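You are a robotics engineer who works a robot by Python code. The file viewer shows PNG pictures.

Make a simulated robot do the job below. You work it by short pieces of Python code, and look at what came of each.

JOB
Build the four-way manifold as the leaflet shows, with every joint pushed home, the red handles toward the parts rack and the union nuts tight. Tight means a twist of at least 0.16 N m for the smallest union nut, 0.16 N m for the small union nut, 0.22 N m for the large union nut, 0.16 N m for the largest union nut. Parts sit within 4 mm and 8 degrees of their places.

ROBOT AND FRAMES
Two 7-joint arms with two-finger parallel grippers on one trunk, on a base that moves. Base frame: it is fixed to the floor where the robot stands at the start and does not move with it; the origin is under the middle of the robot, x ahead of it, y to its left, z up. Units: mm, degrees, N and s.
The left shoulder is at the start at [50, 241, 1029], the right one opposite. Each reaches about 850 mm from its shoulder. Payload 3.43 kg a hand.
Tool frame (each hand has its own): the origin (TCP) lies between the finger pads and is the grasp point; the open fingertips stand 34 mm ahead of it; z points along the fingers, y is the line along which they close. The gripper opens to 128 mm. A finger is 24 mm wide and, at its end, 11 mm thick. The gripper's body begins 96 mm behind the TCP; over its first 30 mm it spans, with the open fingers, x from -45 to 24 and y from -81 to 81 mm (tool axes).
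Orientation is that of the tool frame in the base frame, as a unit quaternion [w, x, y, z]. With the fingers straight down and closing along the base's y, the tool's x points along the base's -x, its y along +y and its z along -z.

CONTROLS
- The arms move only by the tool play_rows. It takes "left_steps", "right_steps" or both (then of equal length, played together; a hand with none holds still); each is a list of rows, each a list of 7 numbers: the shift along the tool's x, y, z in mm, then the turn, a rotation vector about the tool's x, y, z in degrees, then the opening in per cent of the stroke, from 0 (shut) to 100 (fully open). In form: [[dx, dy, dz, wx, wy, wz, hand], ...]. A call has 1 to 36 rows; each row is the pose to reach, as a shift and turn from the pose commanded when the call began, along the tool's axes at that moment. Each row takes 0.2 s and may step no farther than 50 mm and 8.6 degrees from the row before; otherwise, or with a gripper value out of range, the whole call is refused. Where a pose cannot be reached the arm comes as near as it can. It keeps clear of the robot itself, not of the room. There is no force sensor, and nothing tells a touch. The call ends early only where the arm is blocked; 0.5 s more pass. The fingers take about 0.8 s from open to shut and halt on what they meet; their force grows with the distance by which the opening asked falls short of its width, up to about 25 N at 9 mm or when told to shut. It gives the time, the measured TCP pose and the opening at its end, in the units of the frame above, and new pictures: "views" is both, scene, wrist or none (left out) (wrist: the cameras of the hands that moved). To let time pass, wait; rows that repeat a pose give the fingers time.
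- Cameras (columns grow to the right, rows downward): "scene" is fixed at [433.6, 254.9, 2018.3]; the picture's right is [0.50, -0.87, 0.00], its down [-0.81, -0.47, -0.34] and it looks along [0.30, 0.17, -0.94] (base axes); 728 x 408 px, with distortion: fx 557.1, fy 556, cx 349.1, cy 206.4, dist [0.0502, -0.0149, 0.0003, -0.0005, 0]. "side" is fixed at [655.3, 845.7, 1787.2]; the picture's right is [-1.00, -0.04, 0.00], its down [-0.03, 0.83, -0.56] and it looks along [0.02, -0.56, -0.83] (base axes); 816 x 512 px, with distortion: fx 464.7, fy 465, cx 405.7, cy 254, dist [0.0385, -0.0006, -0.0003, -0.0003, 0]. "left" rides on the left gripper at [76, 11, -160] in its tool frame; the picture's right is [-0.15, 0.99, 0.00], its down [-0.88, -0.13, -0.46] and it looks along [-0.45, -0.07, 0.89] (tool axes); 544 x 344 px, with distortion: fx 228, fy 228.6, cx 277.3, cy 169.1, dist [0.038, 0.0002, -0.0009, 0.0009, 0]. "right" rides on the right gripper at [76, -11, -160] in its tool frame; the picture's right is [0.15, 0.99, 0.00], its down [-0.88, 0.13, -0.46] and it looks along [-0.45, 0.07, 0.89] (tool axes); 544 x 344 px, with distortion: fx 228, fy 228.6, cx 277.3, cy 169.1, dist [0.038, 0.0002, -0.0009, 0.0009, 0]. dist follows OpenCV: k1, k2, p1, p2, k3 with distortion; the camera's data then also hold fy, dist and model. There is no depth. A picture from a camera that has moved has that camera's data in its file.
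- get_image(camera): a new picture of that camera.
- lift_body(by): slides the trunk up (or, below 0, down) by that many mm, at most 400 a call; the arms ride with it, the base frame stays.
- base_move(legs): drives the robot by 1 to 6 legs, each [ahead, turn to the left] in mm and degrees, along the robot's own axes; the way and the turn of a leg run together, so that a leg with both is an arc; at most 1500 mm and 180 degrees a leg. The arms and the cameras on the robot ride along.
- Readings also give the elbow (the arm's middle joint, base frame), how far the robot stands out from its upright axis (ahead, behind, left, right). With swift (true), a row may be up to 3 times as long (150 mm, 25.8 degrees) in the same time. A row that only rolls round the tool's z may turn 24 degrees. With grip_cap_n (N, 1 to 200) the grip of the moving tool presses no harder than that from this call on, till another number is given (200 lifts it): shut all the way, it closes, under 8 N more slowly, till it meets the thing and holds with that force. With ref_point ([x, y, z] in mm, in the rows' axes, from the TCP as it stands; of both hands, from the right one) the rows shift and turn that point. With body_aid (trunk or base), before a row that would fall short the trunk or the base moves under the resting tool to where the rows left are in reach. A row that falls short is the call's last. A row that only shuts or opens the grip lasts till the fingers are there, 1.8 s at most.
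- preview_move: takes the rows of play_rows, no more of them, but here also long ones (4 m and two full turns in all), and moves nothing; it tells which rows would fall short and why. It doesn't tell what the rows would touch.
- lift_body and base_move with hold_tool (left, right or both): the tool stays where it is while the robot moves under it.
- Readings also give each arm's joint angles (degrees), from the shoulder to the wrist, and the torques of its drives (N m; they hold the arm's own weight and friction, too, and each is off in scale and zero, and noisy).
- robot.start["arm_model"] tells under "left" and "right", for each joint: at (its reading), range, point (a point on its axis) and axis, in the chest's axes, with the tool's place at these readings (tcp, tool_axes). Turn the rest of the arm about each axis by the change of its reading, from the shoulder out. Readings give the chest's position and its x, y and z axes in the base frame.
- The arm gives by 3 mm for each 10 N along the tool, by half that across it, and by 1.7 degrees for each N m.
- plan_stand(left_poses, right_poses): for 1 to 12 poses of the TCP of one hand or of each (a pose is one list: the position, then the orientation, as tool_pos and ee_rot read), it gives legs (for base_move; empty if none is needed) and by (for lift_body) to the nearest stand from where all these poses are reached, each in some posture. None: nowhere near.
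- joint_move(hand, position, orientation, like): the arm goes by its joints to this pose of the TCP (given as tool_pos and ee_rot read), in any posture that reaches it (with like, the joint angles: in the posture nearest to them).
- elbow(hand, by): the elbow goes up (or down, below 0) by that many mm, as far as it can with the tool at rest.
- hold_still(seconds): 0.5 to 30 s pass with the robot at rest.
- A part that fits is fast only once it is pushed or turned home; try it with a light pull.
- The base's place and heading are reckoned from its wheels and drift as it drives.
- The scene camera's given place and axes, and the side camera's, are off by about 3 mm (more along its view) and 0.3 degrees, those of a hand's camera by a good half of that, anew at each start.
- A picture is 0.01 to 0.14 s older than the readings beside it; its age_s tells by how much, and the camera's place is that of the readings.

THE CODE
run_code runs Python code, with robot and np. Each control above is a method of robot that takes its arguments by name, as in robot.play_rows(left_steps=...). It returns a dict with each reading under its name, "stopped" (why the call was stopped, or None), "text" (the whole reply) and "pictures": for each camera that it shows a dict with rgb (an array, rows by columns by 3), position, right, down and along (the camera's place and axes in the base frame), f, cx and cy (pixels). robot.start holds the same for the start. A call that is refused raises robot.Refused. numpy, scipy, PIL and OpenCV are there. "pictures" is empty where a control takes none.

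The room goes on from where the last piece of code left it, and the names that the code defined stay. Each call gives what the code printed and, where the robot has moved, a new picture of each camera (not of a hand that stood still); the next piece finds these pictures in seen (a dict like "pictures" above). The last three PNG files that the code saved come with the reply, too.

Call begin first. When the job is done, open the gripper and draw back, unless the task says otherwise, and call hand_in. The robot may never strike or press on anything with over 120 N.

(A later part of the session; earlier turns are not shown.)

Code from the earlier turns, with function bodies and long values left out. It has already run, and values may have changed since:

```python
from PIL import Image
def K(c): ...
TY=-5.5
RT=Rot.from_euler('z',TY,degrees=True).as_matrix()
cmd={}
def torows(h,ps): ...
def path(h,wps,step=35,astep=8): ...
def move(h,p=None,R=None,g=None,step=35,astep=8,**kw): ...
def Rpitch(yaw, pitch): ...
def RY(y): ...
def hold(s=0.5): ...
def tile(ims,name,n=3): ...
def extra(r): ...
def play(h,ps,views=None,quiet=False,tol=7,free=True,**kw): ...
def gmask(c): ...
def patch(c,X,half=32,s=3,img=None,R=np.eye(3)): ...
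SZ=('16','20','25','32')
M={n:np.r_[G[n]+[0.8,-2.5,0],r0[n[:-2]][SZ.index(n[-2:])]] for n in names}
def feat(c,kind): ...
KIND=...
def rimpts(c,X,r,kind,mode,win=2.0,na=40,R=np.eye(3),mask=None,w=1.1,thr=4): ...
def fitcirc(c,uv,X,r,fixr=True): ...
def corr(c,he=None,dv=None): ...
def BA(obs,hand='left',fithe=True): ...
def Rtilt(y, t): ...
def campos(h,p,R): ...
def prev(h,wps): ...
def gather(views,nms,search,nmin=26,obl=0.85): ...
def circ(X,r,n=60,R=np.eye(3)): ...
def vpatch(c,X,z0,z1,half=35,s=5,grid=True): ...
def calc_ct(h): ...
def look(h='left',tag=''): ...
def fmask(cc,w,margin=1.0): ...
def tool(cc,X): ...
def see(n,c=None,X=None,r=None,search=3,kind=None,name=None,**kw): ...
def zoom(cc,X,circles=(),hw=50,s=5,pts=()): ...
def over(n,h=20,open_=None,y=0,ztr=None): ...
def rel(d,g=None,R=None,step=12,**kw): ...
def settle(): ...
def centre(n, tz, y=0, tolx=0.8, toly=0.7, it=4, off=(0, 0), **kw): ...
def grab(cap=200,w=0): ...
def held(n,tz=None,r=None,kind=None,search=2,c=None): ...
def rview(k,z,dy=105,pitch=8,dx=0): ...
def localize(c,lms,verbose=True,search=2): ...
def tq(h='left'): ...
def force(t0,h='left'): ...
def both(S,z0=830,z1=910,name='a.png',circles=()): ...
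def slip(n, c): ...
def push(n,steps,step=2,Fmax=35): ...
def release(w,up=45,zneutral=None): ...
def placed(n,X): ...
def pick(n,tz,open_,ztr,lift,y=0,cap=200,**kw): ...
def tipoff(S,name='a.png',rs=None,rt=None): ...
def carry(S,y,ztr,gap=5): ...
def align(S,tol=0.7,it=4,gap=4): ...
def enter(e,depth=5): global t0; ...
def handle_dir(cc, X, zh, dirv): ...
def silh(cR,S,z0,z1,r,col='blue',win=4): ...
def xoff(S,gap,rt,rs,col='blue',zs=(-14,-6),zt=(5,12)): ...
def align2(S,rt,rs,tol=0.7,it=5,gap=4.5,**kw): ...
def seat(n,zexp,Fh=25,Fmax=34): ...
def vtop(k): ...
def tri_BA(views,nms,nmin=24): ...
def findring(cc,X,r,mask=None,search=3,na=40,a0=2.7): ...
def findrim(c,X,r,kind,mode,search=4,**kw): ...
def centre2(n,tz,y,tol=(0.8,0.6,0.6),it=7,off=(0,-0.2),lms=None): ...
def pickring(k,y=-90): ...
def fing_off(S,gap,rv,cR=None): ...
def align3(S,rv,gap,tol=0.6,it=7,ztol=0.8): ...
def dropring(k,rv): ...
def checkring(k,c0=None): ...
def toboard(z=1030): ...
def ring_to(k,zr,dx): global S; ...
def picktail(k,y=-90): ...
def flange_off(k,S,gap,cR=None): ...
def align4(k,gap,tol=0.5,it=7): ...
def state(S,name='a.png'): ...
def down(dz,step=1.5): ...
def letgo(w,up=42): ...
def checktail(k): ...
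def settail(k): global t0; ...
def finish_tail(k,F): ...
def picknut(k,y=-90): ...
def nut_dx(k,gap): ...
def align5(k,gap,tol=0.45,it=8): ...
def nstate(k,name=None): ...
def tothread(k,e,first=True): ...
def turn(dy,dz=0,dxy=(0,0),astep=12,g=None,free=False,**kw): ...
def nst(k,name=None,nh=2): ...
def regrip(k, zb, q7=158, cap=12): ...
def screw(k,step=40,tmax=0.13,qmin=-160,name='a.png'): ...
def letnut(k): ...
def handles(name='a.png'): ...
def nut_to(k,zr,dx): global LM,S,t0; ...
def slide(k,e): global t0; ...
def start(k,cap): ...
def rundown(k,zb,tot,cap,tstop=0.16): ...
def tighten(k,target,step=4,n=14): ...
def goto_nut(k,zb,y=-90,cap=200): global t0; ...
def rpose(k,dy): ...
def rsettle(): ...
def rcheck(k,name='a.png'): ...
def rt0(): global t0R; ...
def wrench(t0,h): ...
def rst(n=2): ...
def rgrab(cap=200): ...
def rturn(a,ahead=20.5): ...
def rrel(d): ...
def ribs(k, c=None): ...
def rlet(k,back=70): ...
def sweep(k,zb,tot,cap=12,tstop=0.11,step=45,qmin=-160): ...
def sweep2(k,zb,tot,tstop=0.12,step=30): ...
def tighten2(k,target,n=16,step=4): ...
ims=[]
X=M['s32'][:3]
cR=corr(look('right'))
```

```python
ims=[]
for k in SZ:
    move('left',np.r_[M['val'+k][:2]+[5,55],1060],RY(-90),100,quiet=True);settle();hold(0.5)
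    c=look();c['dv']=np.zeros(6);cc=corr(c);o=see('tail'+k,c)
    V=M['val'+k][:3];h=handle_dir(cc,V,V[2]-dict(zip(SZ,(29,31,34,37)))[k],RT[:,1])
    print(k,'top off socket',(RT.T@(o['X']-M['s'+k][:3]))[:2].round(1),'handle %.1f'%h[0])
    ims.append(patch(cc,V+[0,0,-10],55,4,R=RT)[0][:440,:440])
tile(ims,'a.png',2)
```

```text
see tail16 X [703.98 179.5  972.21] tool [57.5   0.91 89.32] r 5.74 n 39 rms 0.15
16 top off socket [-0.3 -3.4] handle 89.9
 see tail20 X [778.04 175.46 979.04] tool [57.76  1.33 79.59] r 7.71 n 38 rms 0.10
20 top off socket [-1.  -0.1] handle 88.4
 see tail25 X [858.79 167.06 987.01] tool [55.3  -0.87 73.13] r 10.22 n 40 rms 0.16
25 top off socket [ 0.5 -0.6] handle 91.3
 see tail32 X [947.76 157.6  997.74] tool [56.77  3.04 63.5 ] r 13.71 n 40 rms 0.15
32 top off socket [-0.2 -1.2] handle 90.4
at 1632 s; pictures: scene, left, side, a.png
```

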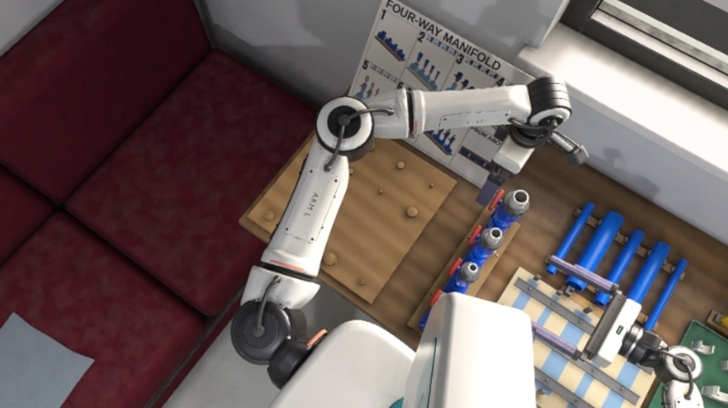

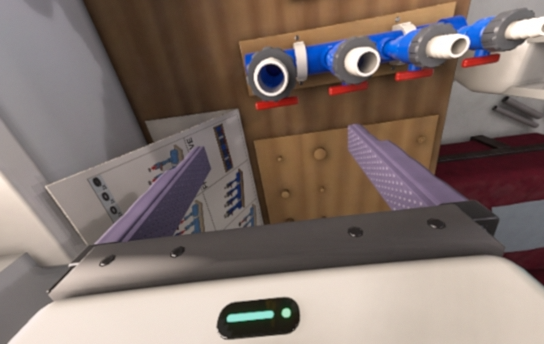

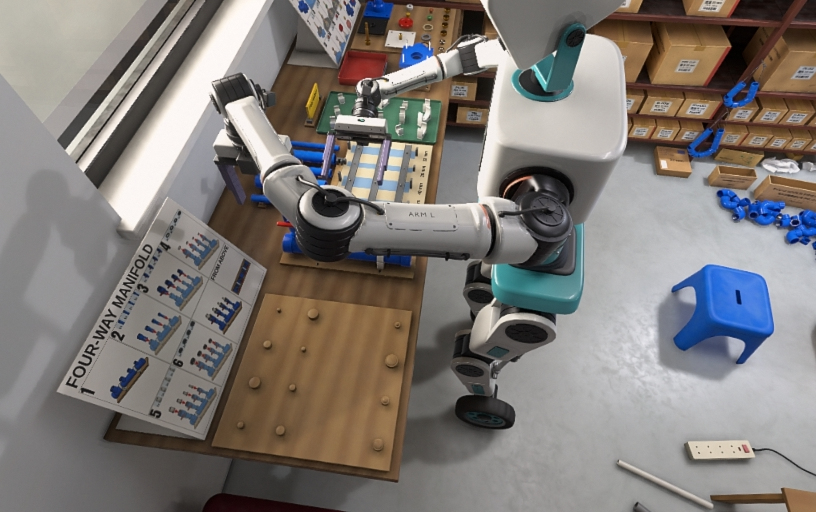

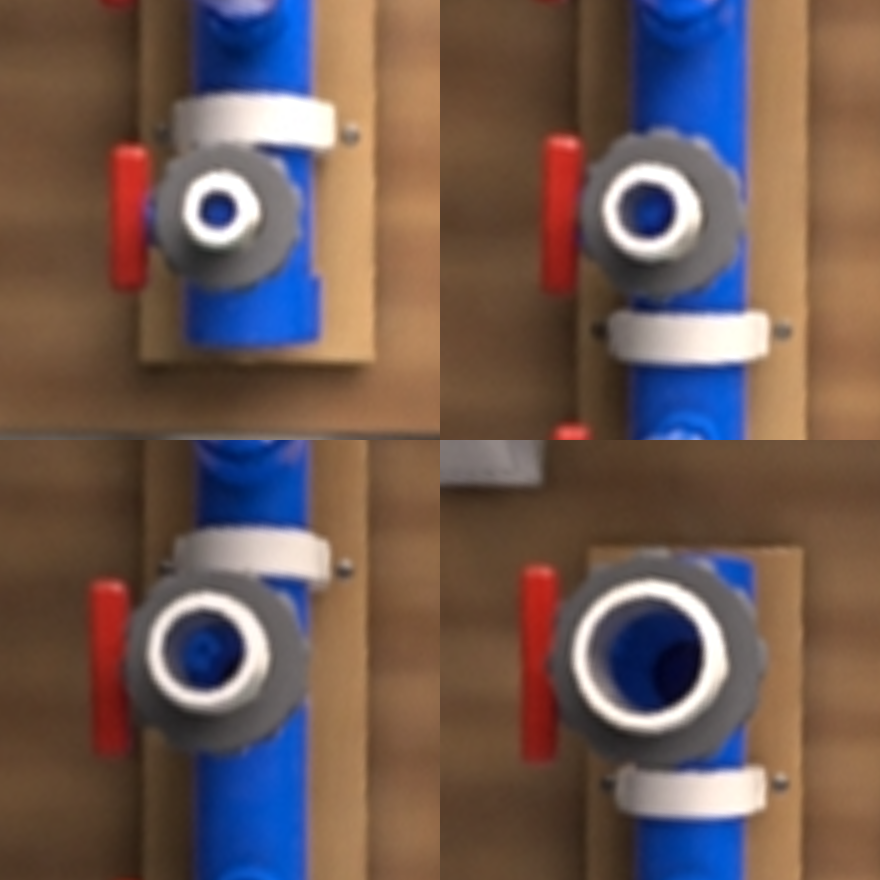

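```python
def survey():
    out=[]
    for d in ([30,55],[70,60],[110,55],[70,75]):
        move('left',np.r_[M['val16'][:2],1065]+RT@np.array(d+[0],float),RY(-90),100,quiet=True);settle();hold(0.5)
        c=look();c['dv']=np.zeros(6);cc=corr(c);mk=fmask(cc,c['w']);row=[]
        for k in SZ:
            n='tail'+k;o=findrim(cc,M[n][:3],M[n][3],*KIND['tail'],search=4,mask=mk)
            row.append((RT.T@(o['X']-M['s'+k][:3]))[:2] if o and o['n']>=30 else [np.nan]*2)
        out.append(row);print(np.round(row,1).tolist())
    print('mean',np.nanmean(out,0).round(1).tolist());return np.array(out)
sv=survey()
```

```text
[[-0.7, -2.1], [-1.4, 0.2], [0.9, -0.6], [-0.4, -1.4]]
[[-0.6, -3.5], [-0.6, -1.2], [2.2, -1.7], [1.4, -2.5]]
[[-0.9, -1.5], [-1.2, 0.9], [1.5, 0.2], [0.1, -0.6]]
[[-0.1, -2.2], [-0.5, 0.1], [1.7, -0.3], [0.3, -1.2]]
mean [[-0.6, -2.3], [-0.9, -0.0], [1.6, -0.6], [0.4, -1.4]]
at 1640 s; pictures: scene, left, side
```

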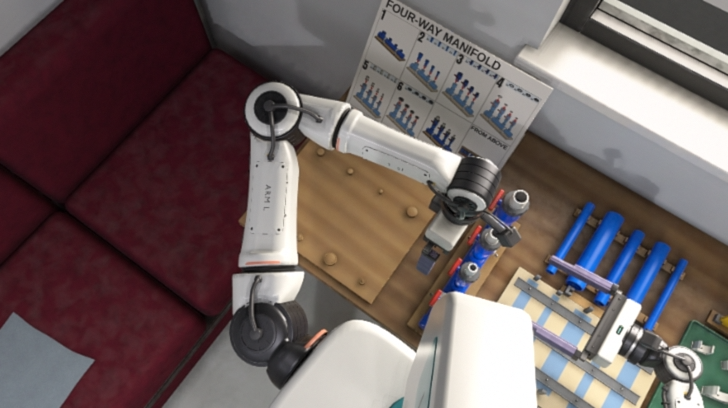

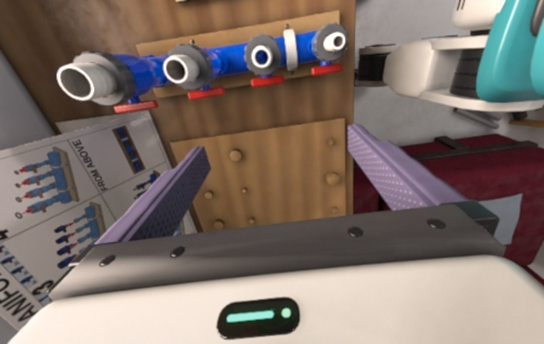

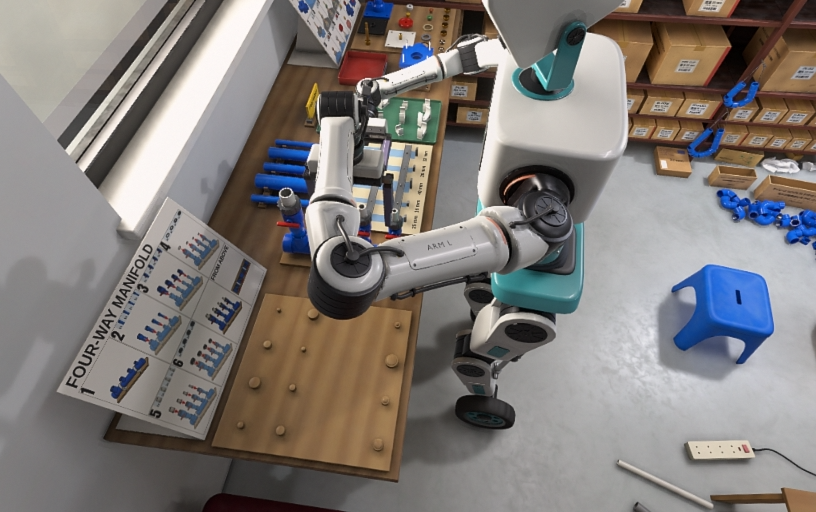

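```python
p=cmd['left'][0]
ps=path('left',[([p[0],p[1]+60,1110],None),((720,440,1110),None)],35,8)
print(robot.preview_move(left_steps=torows('left',ps))['text'][:300]);play('left',ps)
ps=path('right',[((790,-40,1010),Rpitch(90+TY,20),100)],35,8)
print(robot.preview_move(right_steps=torows('right',ps))['text'][:300]);play('right',ps)
hold(2)
a=robot.get_image(camera='side')['pictures']['side']['rgb'];b=robot.get_image(camera='scene')['pictures']['scene']['rgb']
s=robot.start['pictures'];print(list(s))
if 'side' in s: Image.fromarray(np.vstack([s['side']['rgb'],a])).save('a.png')
Image.fromarray(np.vstack([s['scene']['rgb'],b])).save('b.png')
```

```text
every row is in reach
left t 1642.0 p [ 723.1  440.3 1111. ] dp [3.1 0.3 1. ] dR [-0.11 -0.1   0.17] w 127.9 q [116.  81. -87. 132. -67. 108. -30.] stop None
every row is in reach
right t 1643.0 p [ 790.2  -42.1 1009.3] dp [ 0.2 -2.1 -0.7] dR [-0.07  0.06 -0.1 ] w 127.7 q [ 48.  58. -56.  95. -42.  65. -82.] stop None
['scene', 'right', 'left', 'side']
at 1645 s; pictures: scene, right, left, side, a.png, b.png
```

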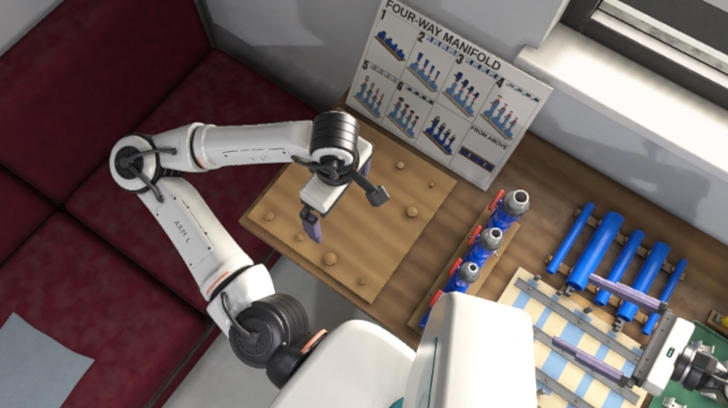

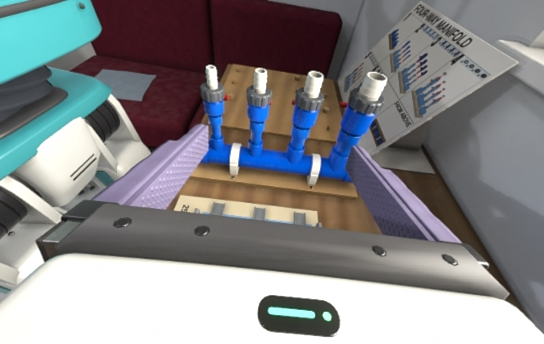

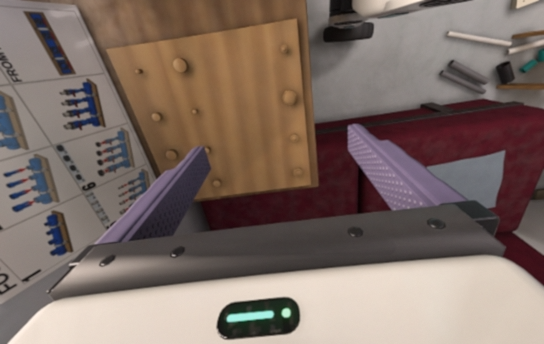

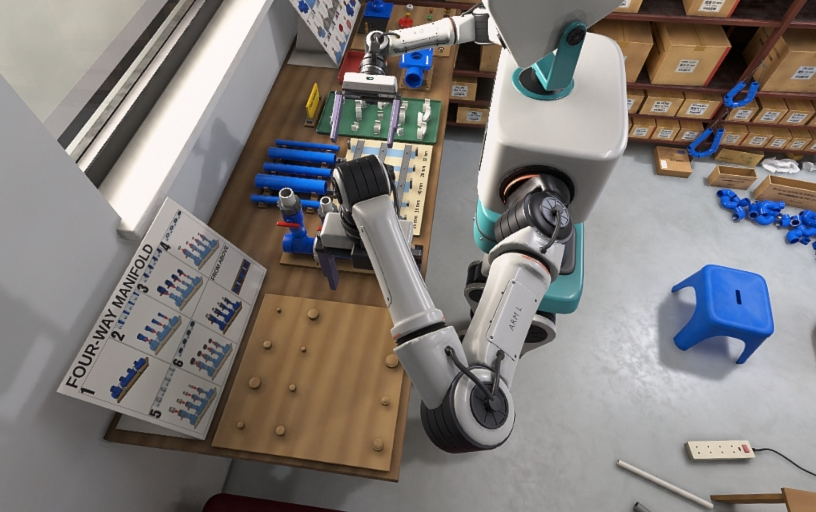

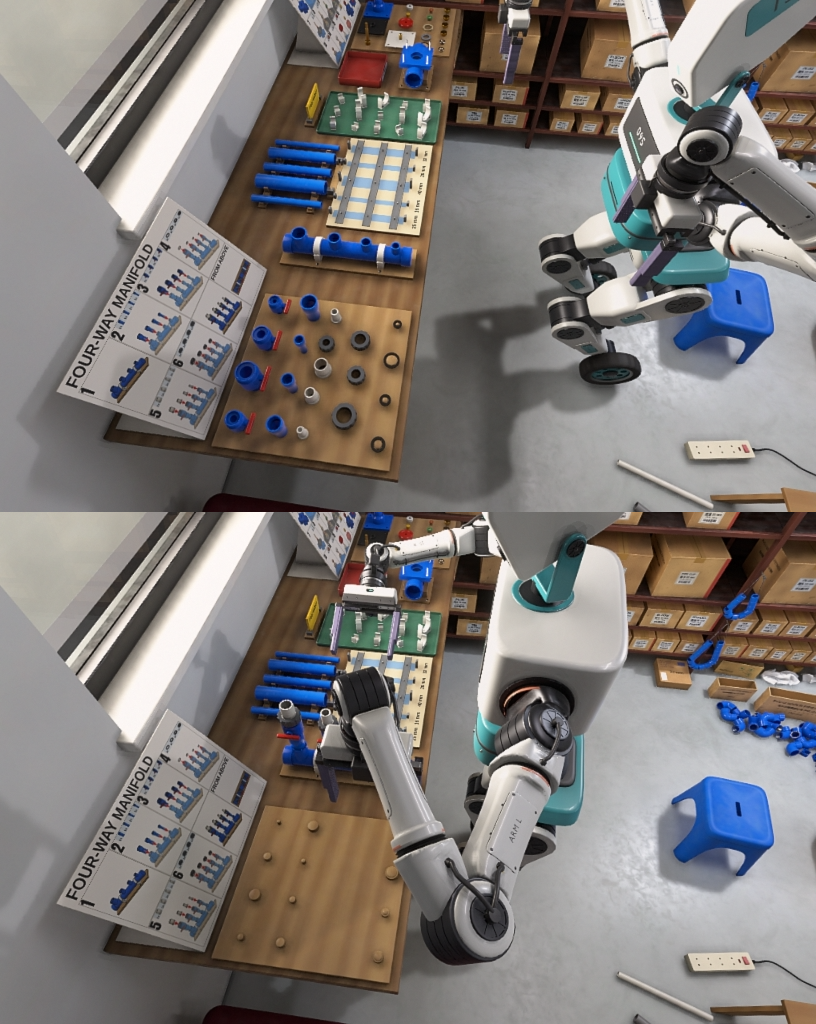

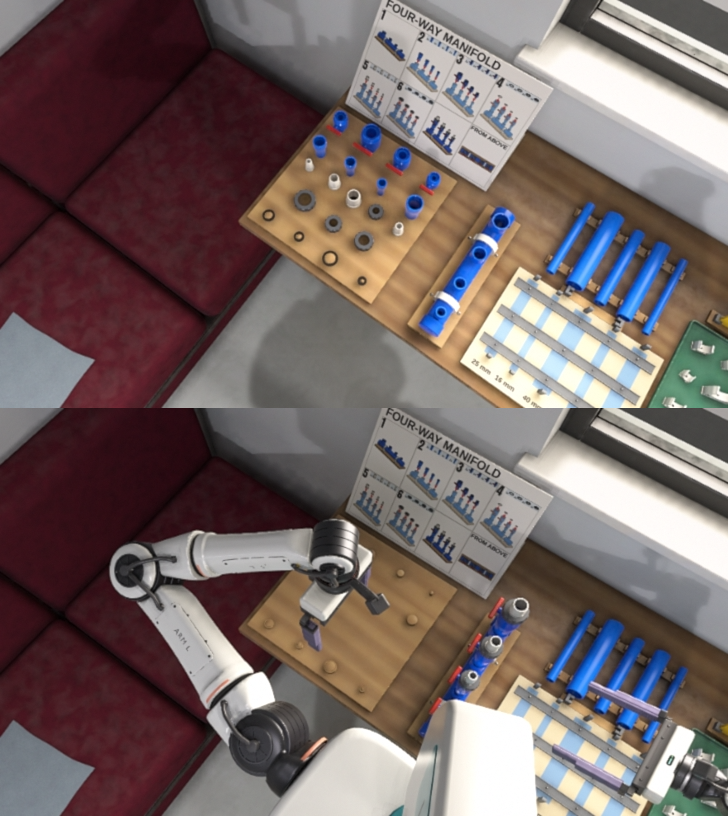

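Request:
hand_in()

```text
Handed in.
```

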